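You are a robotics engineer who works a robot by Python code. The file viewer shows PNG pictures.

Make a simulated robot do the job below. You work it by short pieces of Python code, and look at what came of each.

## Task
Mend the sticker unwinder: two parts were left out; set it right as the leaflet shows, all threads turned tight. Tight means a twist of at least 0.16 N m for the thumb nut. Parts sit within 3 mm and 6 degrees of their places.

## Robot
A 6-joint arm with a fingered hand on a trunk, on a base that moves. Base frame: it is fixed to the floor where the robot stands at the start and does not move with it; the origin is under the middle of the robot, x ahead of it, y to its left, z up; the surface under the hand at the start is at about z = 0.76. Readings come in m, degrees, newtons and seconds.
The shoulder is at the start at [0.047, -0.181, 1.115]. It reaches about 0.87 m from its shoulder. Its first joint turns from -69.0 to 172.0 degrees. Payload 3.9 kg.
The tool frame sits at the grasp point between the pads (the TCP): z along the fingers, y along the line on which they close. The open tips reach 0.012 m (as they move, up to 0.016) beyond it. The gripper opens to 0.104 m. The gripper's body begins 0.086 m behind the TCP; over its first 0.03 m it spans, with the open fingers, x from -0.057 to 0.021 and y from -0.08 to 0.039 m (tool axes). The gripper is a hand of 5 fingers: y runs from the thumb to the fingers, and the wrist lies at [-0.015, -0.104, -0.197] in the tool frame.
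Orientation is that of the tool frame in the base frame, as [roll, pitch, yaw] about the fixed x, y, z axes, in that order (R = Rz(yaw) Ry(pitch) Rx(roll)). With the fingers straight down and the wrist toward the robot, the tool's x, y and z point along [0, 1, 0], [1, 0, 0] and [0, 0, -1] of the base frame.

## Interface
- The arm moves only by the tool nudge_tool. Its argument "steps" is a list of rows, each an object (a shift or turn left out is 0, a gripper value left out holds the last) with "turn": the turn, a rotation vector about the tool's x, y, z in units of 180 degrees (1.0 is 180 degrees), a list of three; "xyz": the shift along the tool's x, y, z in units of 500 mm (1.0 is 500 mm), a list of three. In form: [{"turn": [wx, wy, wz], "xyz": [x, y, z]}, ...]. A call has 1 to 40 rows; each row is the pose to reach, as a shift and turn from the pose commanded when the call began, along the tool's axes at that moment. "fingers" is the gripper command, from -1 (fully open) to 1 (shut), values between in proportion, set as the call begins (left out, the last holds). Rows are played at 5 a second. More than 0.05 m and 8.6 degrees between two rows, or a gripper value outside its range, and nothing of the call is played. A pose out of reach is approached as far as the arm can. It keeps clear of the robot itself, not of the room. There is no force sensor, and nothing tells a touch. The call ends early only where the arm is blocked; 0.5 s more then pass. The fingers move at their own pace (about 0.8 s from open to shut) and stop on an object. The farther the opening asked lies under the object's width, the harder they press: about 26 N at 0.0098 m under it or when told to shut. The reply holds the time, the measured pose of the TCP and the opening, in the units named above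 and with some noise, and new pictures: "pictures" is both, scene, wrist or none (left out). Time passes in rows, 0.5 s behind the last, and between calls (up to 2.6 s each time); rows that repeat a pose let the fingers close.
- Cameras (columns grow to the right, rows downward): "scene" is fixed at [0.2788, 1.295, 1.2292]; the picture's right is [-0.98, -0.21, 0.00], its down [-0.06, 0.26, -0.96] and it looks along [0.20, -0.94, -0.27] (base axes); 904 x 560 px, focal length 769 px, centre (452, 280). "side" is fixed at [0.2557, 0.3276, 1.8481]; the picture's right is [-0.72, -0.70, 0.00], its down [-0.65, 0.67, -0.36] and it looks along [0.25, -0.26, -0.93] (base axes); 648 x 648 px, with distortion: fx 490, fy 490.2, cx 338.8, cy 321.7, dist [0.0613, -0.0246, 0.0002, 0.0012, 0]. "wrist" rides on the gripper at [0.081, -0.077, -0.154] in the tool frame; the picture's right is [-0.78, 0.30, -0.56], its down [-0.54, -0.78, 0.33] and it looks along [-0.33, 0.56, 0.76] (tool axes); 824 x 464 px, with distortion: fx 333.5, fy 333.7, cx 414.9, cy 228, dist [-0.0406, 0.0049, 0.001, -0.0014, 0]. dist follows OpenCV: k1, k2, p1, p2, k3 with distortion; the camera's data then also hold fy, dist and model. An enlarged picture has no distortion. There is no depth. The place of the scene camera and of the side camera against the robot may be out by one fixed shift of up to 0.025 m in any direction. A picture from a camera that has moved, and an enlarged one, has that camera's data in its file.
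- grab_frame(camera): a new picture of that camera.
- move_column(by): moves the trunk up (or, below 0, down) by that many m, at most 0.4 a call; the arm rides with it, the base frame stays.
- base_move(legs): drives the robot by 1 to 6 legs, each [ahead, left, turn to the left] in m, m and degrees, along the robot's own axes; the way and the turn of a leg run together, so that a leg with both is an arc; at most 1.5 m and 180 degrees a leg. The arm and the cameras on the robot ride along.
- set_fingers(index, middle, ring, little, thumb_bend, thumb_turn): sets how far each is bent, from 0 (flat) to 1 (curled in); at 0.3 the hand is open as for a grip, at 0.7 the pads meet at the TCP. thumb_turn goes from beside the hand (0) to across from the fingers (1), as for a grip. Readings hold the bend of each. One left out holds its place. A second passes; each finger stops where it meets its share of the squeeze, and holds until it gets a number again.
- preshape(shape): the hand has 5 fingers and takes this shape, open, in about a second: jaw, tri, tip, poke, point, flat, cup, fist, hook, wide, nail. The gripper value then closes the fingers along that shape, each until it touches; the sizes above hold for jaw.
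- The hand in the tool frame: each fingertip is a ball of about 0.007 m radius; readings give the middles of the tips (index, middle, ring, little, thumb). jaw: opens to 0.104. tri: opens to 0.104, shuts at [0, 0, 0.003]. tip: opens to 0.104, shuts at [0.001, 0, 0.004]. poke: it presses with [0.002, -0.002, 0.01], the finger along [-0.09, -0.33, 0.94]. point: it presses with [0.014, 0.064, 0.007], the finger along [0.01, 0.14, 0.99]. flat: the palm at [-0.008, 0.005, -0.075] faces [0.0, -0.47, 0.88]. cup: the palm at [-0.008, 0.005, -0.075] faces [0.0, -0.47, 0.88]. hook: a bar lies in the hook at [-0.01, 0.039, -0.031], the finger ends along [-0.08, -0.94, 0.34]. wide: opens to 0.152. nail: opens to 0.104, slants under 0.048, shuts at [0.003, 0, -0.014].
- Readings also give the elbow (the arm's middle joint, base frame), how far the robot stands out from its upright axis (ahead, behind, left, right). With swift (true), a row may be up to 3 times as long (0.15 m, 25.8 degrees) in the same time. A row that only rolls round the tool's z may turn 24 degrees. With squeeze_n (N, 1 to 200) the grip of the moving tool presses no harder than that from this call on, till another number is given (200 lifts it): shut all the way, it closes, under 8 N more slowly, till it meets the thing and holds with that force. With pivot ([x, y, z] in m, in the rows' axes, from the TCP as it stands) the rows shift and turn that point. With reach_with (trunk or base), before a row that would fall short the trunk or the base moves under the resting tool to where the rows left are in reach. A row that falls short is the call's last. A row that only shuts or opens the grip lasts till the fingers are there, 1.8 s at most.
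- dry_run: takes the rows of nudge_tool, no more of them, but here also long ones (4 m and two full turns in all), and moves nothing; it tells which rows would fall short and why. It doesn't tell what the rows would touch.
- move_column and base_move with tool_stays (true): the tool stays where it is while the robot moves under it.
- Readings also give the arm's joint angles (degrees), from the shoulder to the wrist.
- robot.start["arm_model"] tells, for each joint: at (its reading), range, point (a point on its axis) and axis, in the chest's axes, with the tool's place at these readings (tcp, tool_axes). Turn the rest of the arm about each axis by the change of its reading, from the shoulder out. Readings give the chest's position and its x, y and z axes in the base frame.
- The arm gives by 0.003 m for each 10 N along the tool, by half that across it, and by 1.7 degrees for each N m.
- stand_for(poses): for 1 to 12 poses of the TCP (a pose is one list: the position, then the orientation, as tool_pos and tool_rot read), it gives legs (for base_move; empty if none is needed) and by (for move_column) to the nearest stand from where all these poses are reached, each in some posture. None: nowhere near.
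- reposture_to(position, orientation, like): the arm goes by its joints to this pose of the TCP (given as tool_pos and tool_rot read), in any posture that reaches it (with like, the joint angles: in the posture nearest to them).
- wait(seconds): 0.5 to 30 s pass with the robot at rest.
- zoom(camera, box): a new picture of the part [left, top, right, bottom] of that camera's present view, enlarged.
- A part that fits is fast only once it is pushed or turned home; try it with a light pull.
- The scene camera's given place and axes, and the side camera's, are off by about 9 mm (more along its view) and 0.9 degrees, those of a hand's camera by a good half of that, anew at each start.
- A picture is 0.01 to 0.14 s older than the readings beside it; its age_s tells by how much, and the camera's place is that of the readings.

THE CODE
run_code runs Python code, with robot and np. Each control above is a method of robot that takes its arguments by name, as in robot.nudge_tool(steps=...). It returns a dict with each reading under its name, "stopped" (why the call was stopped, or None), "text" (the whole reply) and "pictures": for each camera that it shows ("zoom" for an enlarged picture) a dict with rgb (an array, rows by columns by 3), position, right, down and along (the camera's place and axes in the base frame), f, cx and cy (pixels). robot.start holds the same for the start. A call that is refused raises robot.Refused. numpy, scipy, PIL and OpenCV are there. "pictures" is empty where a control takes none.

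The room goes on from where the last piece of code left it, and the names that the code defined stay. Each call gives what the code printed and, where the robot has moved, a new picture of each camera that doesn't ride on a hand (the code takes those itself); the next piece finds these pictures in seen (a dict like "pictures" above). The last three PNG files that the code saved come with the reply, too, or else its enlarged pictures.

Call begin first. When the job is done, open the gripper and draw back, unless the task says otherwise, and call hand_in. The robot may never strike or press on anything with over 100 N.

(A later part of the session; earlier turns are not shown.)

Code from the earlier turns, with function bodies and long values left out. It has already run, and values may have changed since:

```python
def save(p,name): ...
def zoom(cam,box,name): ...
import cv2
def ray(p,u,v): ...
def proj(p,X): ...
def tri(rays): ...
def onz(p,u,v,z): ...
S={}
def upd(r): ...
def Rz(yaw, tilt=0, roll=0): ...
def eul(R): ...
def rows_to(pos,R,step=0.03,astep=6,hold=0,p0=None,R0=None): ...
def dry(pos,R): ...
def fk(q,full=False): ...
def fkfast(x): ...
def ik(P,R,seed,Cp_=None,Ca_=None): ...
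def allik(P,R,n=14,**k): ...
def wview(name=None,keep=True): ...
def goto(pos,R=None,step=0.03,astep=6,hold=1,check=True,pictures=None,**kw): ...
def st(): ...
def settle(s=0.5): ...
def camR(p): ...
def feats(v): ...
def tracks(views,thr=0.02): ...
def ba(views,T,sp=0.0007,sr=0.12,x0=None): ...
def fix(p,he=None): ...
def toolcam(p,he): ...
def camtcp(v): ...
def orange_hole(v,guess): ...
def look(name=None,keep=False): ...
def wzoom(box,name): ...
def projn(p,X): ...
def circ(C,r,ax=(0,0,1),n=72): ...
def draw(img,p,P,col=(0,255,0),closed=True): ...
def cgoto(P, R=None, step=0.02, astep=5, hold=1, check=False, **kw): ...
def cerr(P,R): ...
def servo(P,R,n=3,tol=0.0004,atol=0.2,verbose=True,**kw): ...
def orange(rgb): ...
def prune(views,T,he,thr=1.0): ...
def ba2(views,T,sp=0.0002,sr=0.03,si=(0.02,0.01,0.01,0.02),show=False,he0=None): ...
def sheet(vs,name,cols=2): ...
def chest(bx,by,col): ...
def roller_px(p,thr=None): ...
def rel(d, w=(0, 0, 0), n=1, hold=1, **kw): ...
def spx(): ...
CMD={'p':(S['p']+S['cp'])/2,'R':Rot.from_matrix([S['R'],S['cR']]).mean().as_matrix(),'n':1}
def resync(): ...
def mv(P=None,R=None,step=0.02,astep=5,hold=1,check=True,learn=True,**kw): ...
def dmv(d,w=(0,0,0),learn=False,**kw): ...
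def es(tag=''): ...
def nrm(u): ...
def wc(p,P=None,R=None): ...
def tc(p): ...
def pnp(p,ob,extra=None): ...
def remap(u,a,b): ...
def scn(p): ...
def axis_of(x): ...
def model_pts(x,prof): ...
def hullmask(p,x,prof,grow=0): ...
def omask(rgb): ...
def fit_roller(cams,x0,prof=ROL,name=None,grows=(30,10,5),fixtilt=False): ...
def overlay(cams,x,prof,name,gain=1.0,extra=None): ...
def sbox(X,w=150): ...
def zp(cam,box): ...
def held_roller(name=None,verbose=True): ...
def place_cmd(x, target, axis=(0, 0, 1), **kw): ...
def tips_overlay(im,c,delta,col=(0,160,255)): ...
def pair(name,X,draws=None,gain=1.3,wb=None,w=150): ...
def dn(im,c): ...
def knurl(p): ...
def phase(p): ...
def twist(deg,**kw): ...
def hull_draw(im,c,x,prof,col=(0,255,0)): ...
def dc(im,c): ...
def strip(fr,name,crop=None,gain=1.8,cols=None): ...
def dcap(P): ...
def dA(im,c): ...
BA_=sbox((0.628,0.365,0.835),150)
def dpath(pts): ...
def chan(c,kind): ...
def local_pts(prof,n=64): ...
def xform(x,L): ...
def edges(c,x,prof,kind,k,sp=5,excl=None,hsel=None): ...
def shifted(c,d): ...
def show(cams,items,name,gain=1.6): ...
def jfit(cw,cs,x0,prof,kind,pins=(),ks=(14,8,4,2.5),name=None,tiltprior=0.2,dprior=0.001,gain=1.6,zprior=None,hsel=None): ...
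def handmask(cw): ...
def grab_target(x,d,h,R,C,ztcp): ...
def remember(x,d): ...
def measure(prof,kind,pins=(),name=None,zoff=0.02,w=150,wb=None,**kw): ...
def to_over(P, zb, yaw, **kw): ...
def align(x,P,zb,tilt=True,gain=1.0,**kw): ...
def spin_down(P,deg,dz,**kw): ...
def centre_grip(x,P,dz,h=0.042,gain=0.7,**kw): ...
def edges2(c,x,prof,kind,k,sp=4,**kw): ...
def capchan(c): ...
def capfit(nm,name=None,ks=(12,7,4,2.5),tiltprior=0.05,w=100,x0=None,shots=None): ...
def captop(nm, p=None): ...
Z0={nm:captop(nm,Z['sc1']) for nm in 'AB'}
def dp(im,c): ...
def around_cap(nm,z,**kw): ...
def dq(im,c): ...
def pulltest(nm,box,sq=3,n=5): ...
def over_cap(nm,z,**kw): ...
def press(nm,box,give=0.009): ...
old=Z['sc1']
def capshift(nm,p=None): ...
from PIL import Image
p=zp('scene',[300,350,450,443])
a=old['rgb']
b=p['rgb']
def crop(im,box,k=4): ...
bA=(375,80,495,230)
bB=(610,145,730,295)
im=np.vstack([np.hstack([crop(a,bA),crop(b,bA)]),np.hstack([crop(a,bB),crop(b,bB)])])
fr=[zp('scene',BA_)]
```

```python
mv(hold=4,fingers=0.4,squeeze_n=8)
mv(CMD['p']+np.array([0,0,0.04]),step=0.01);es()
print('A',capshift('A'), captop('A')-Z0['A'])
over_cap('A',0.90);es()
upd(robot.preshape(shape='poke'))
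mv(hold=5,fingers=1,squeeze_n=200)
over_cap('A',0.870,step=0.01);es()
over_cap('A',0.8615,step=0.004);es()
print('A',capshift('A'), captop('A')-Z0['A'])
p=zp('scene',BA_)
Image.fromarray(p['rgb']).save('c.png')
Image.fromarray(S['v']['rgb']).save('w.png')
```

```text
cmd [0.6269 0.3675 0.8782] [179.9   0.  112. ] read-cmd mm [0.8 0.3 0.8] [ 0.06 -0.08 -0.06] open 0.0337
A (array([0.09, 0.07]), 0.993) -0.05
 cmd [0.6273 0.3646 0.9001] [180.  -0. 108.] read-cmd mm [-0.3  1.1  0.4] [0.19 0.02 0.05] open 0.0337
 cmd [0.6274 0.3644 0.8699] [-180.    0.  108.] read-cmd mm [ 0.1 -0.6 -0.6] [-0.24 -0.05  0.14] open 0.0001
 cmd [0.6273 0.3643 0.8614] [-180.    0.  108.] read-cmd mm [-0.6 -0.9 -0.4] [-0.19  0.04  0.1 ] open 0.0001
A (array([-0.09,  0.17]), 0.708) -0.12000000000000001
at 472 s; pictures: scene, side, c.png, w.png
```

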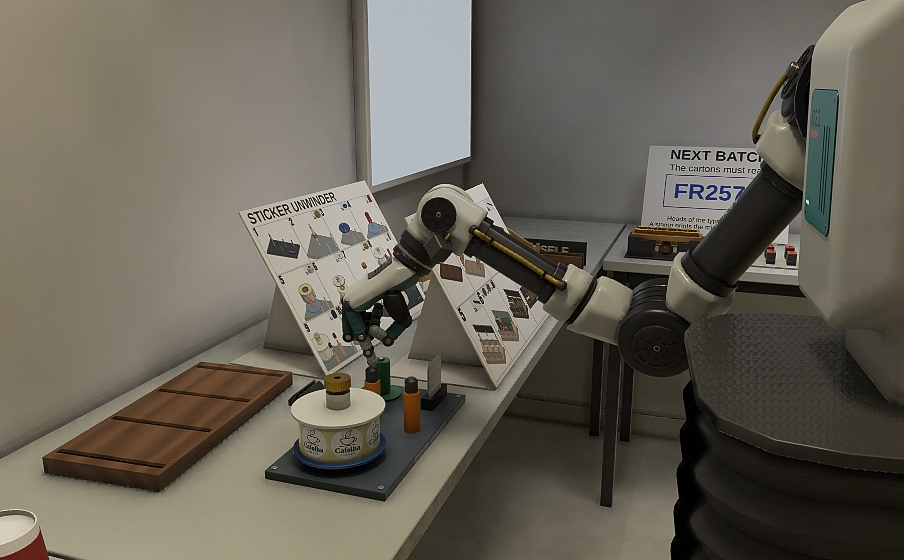

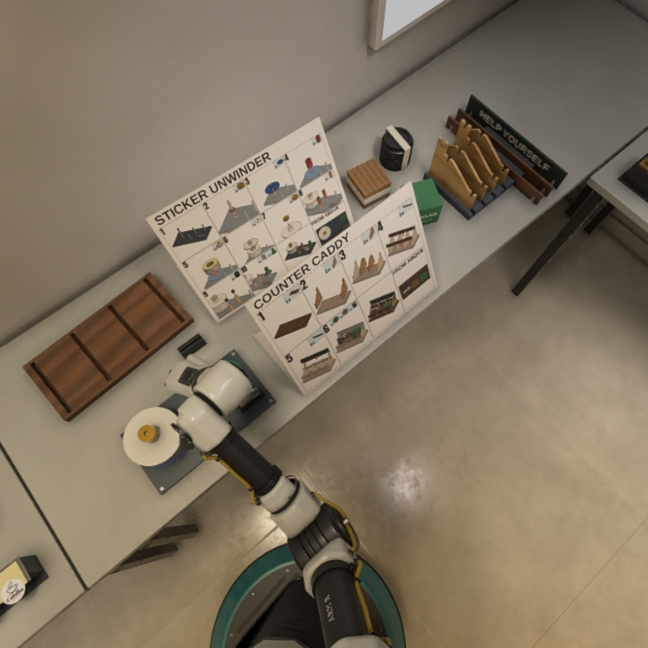

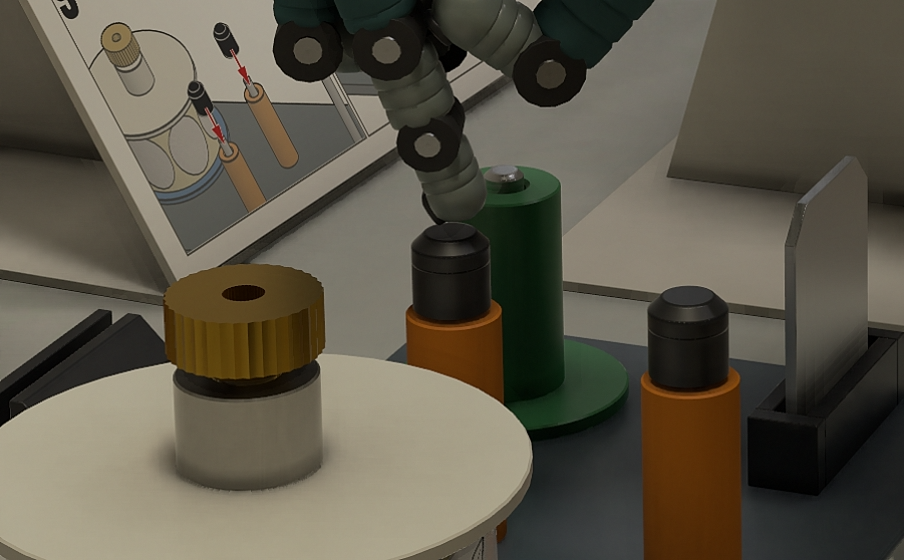

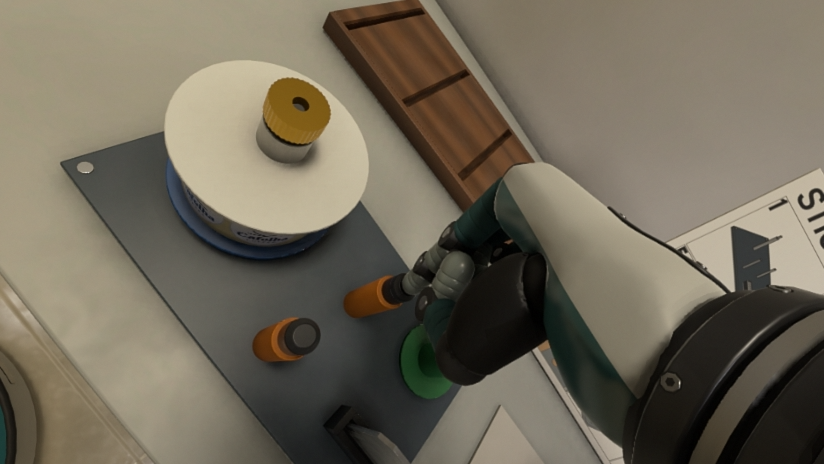

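```python
press('A',BA_)
over_cap('A',0.895,step=0.012);es()
print('A',capshift('A'), captop('A')-Z0['A'])
print('B',capshift('B'), captop('B')-Z0['B'])
Image.fromarray(zp('scene',[300,350,450,443])['rgb']).save('c.png')
```

```text
[3.  0.3 3.2] cmd [0.6273 0.3643 0.8594] [-180.    0.  108.] read-cmd mm [0.7 0.6 0.5] [-0.18 -0.01  0.14] open 0.0001
[3.  0.3 3.2] cmd [0.6273 0.3643 0.8574] [-180.    0.  108.] read-cmd mm [0.8 0.4 0.3] [-0.19 -0.03  0.13] open 0.0001
[ 1.9 -0.2  2.6] cmd [0.6273 0.3643 0.8554] [-180.    0.  108.] read-cmd mm [ 0.1 -0.3  2.4] [-0.21 -0.11  0.17] open 0.0001
[ 2.1 -0.4  2.9] cmd [0.6273 0.3643 0.8534] [-180.    0.  108.] read-cmd mm [-0.2  0.3  4.1] [-0.2  -0.34  0.1 ] open 0.0001
[2.5 0.1 3.2] cmd [0.6273 0.3643 0.8514] [-180.    0.  108.] read-cmd mm [-0.1  0.4  5.7] [-0.18 -0.39  0.09] open 0.0001
[2.5 0.1 3.2] cmd [0.6273 0.3643 0.8494] [-180.    0.  108.] read-cmd mm [-0.3  0.6  7.9] [-0.15 -0.6   0.07] open 0.0001
[2.5 0.1 3.2] cmd [0.6273 0.3643 0.8474] [-180.    0.  108.] read-cmd mm [-0.1  0.7  9.9] [-0.11 -0.7   0.07] open 0.0001
 cmd [0.6275 0.3644 0.8952] [-180.    0.  108.] read-cmd mm [ 0.5 -0.3  1.2] [-0.25 -0.03  0.06] open 0.0001
A (array([0.08, 0.05]), 0.986) -0.05
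B (array([-0.02,  0.01]), 0.997) -0.020000000000000018
at 483 s; pictures: scene, side, b.png, c.png
```

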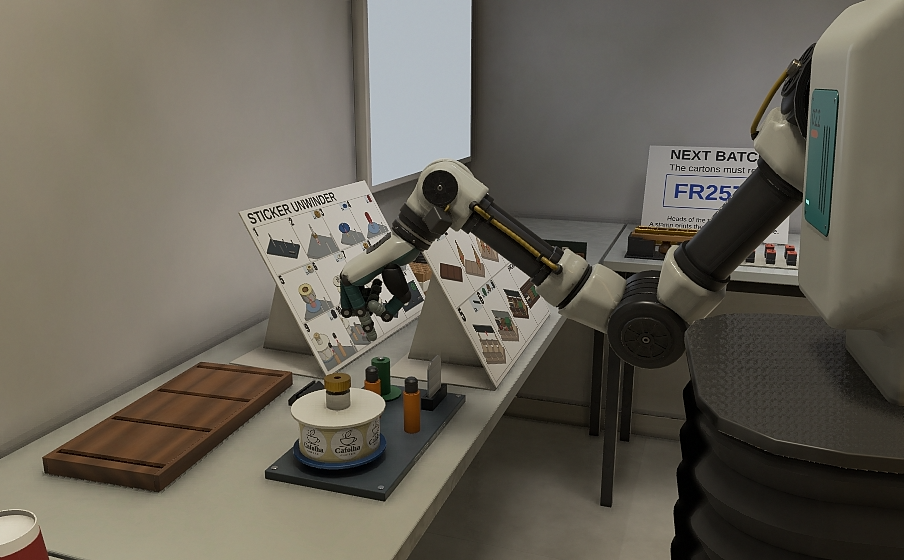

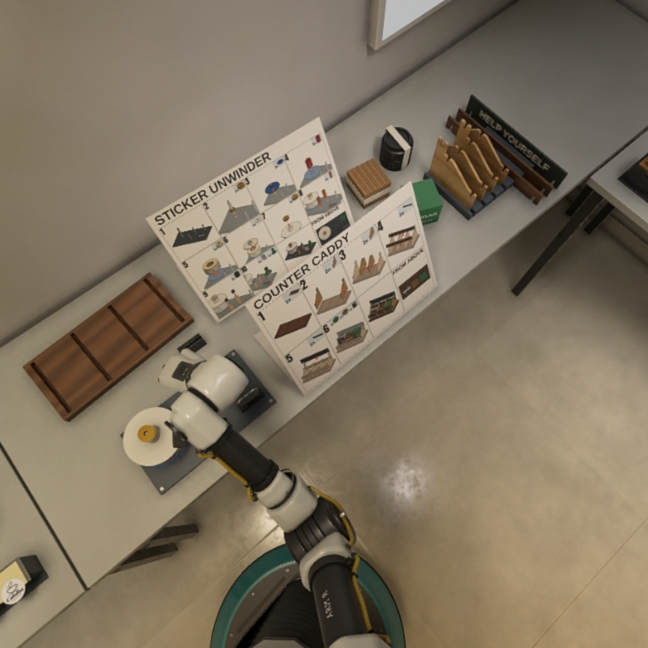

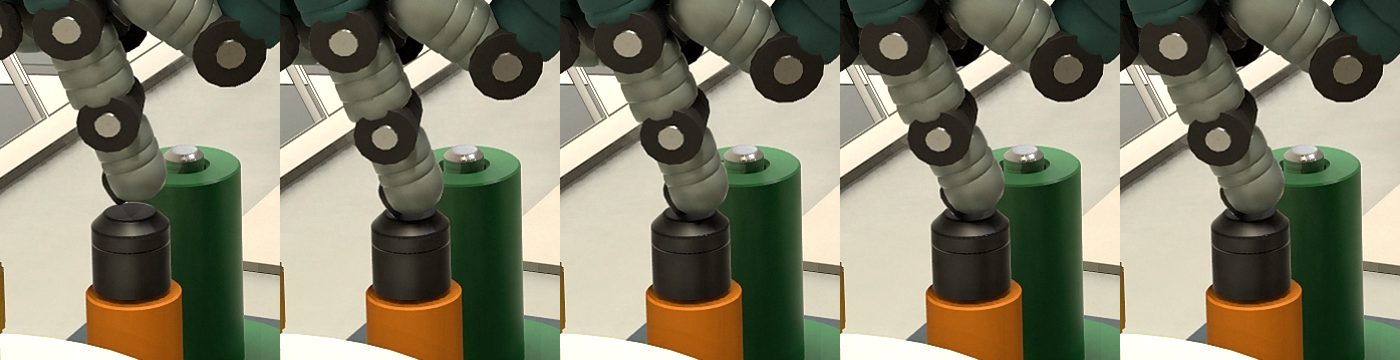

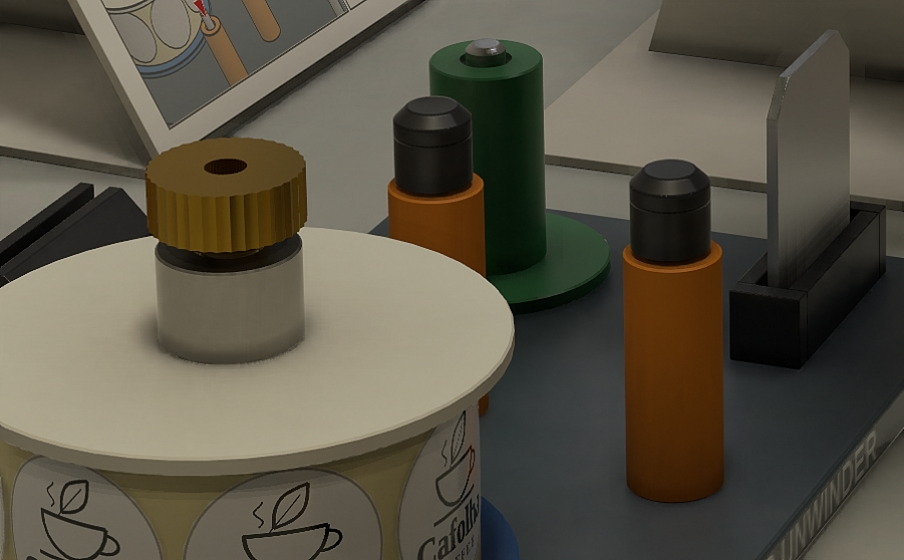

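```python
upd(robot.preshape(shape='tri'))
mv(hold=5,fingers=0.4,squeeze_n=8)
around_cap('A',0.875,step=0.01);es()
around_cap('A',0.8432,step=0.008);es()
pulltest('A',BA_,sq=3,n=5)
```

```text
cmd [0.6266 0.3675 0.8751] [-180.   -0.  112.] read-cmd mm [-0.8  1.   0.4] [-0.07  0.23  0.03] open 0.031
 cmd [0.6266 0.3674 0.8431] [-180.    0.  112.] read-cmd mm [-1.   0.3 -0.8] [-0.11  0.23 -0.04] open 0.031
 cmd [0.6266 0.3674 0.8431] [-180.    0.  112.] read-cmd mm [-0.5  0.3 -0.7] [-0.04  0.15 -0.04] open 0.0131
[  9.    9.3   2.6  -9.2  15.7   4.1   0.5 -14.4   1.4] -0.06
-0.06 cmd [0.6266 0.3674 0.8441] [-180.    0.  112.] read-cmd mm [-0.7  0.3 -0.9] [ 0.02  0.15 -0.01] open 0.0131
-0.05 cmd [0.6266 0.3674 0.8451] [-180.    0.  112.] read-cmd mm [-0.2  1.2  0. ] [ 0.02  0.11 -0.02] open 0.0122
-0.05 cmd [0.6266 0.3674 0.8461] [-180.    0.  112.] read-cmd mm [0.4 0.7 0.5] [ 0.01  0.19 -0.05] open 0.0098
-0.06 cmd [0.6266 0.3674 0.8471] [-180.    0.  112.] read-cmd mm [ 0.5  0.8 -1.4] [-0.03  0.17 -0.05] open 0.0103
-0.06 cmd [0.6266 0.3674 0.8481] [-180.    0.  112.] read-cmd mm [ 0.5  0.7 -2.2] [-0.04  0.17 -0.04] open 0.0103
at 498 s; pictures: scene, side, a.png
```

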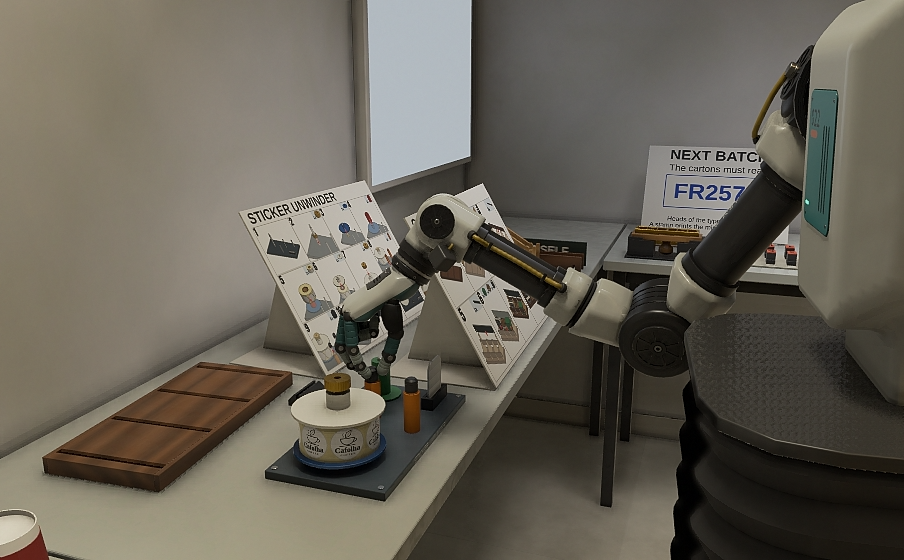

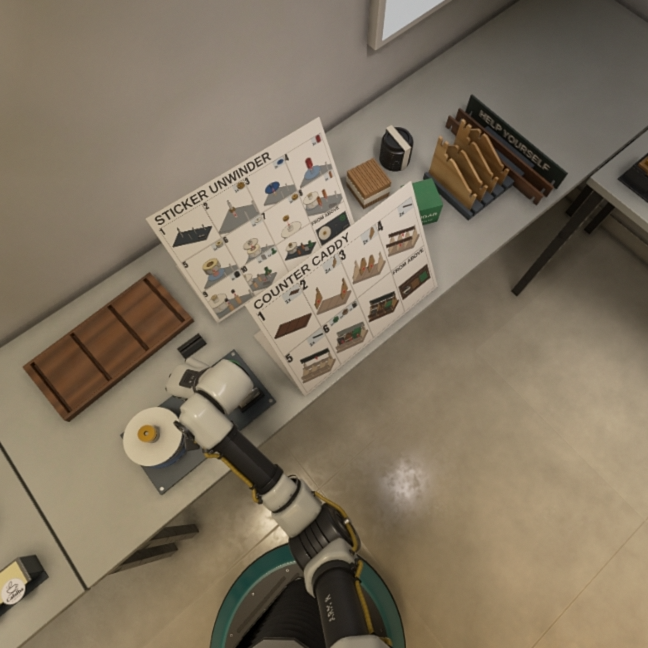

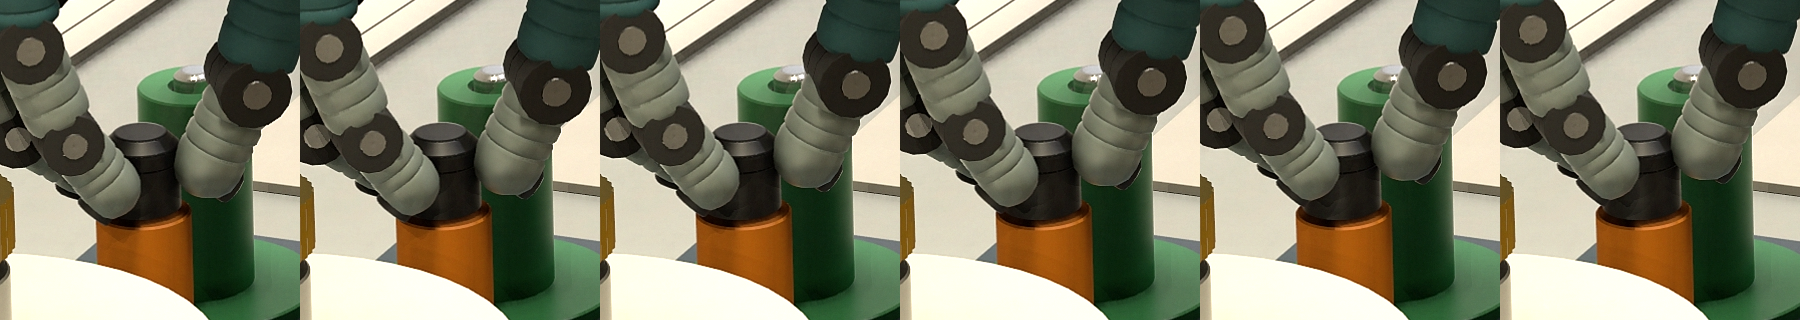

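```python
mv(hold=4,fingers=0.4,squeeze_n=8)
mv(CMD['p']+np.array([0,0,0.05]),step=0.01)
mv((0.61,0.36,0.96),Rz(105));es()
mv((0.55,0.37,1.0),Rz(100),fingers=-1,hold=4);es()
settle(1.0)
print('A',capshift('A'), captop('A')-Z0['A'])
print('B',capshift('B'), captop('B')-Z0['B'])
Image.fromarray(zp('scene',[250,345,490,505])['rgb']).save('f1.png')
Image.fromarray(zp('side',[135,105,365,335])['rgb']).save('f2.png')
Image.fromarray(robot.grab_frame(camera='wrist')['pictures']['wrist']['rgb']).save('f3.png')
```

```text
cmd [0.61   0.3602 0.9599] [180.  -0. 105.] read-cmd mm [ 0.3  1.  -0.3] [ 0.16 -0.07  0.09] open 0.0309
 cmd [0.5498 0.3698 0.9998] [-180.   -0.  100.] read-cmd mm [-1.4 -1.4 -1.4] [0.09 0.13 0.03] open 0.0964
A (array([0.09, 0.07]), 0.996) -0.039999999999999994
B (array([-0.02,  0.  ]), 0.999) -0.010000000000000009
at 511 s; pictures: scene, side, f1.png, f2.png, f3.png
```

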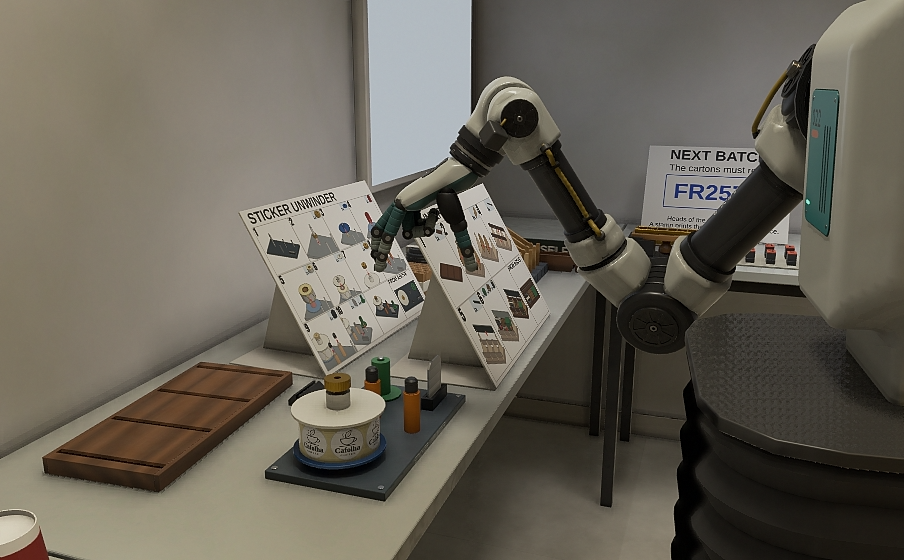

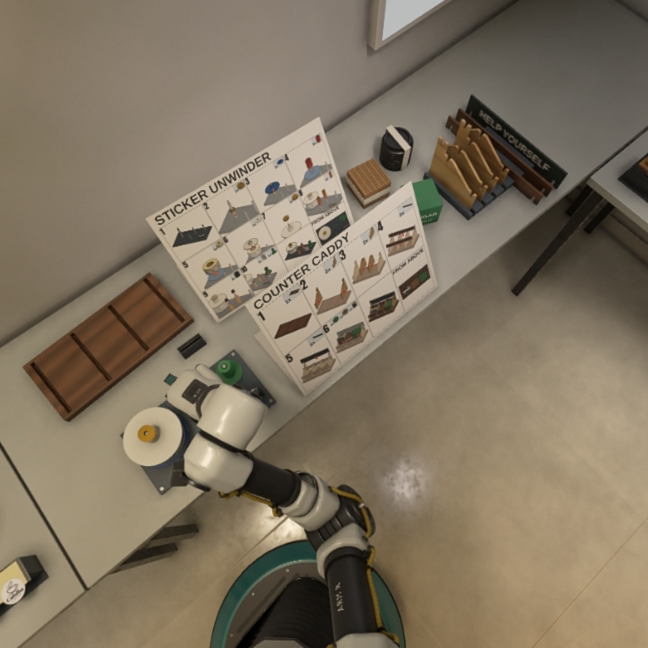

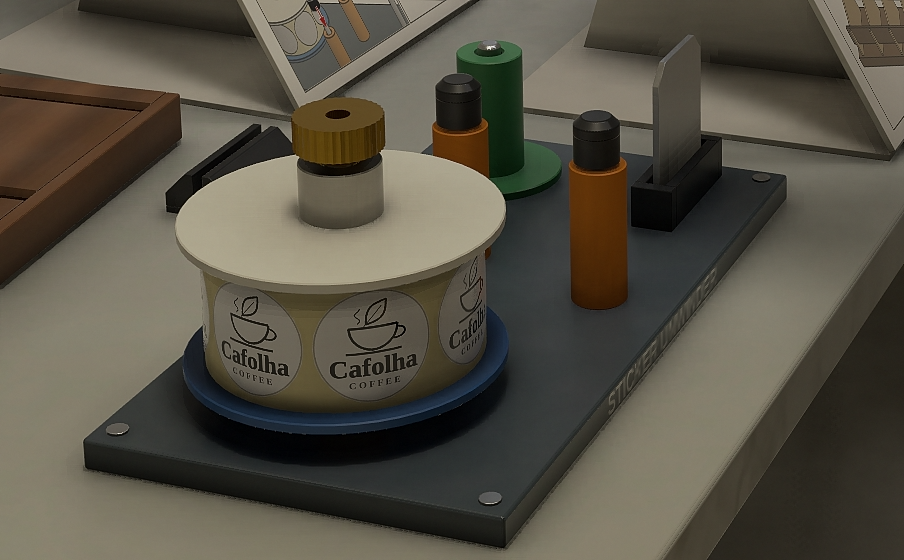

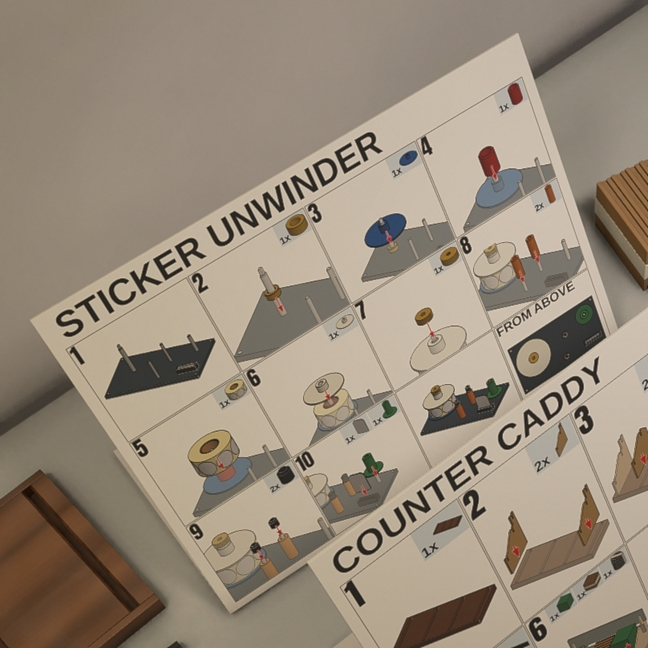

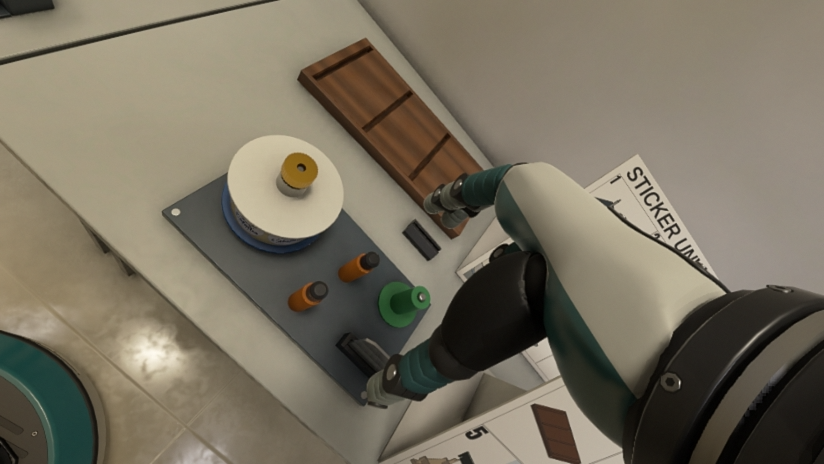

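Request:
hand_in()

```text
Handed in.
```

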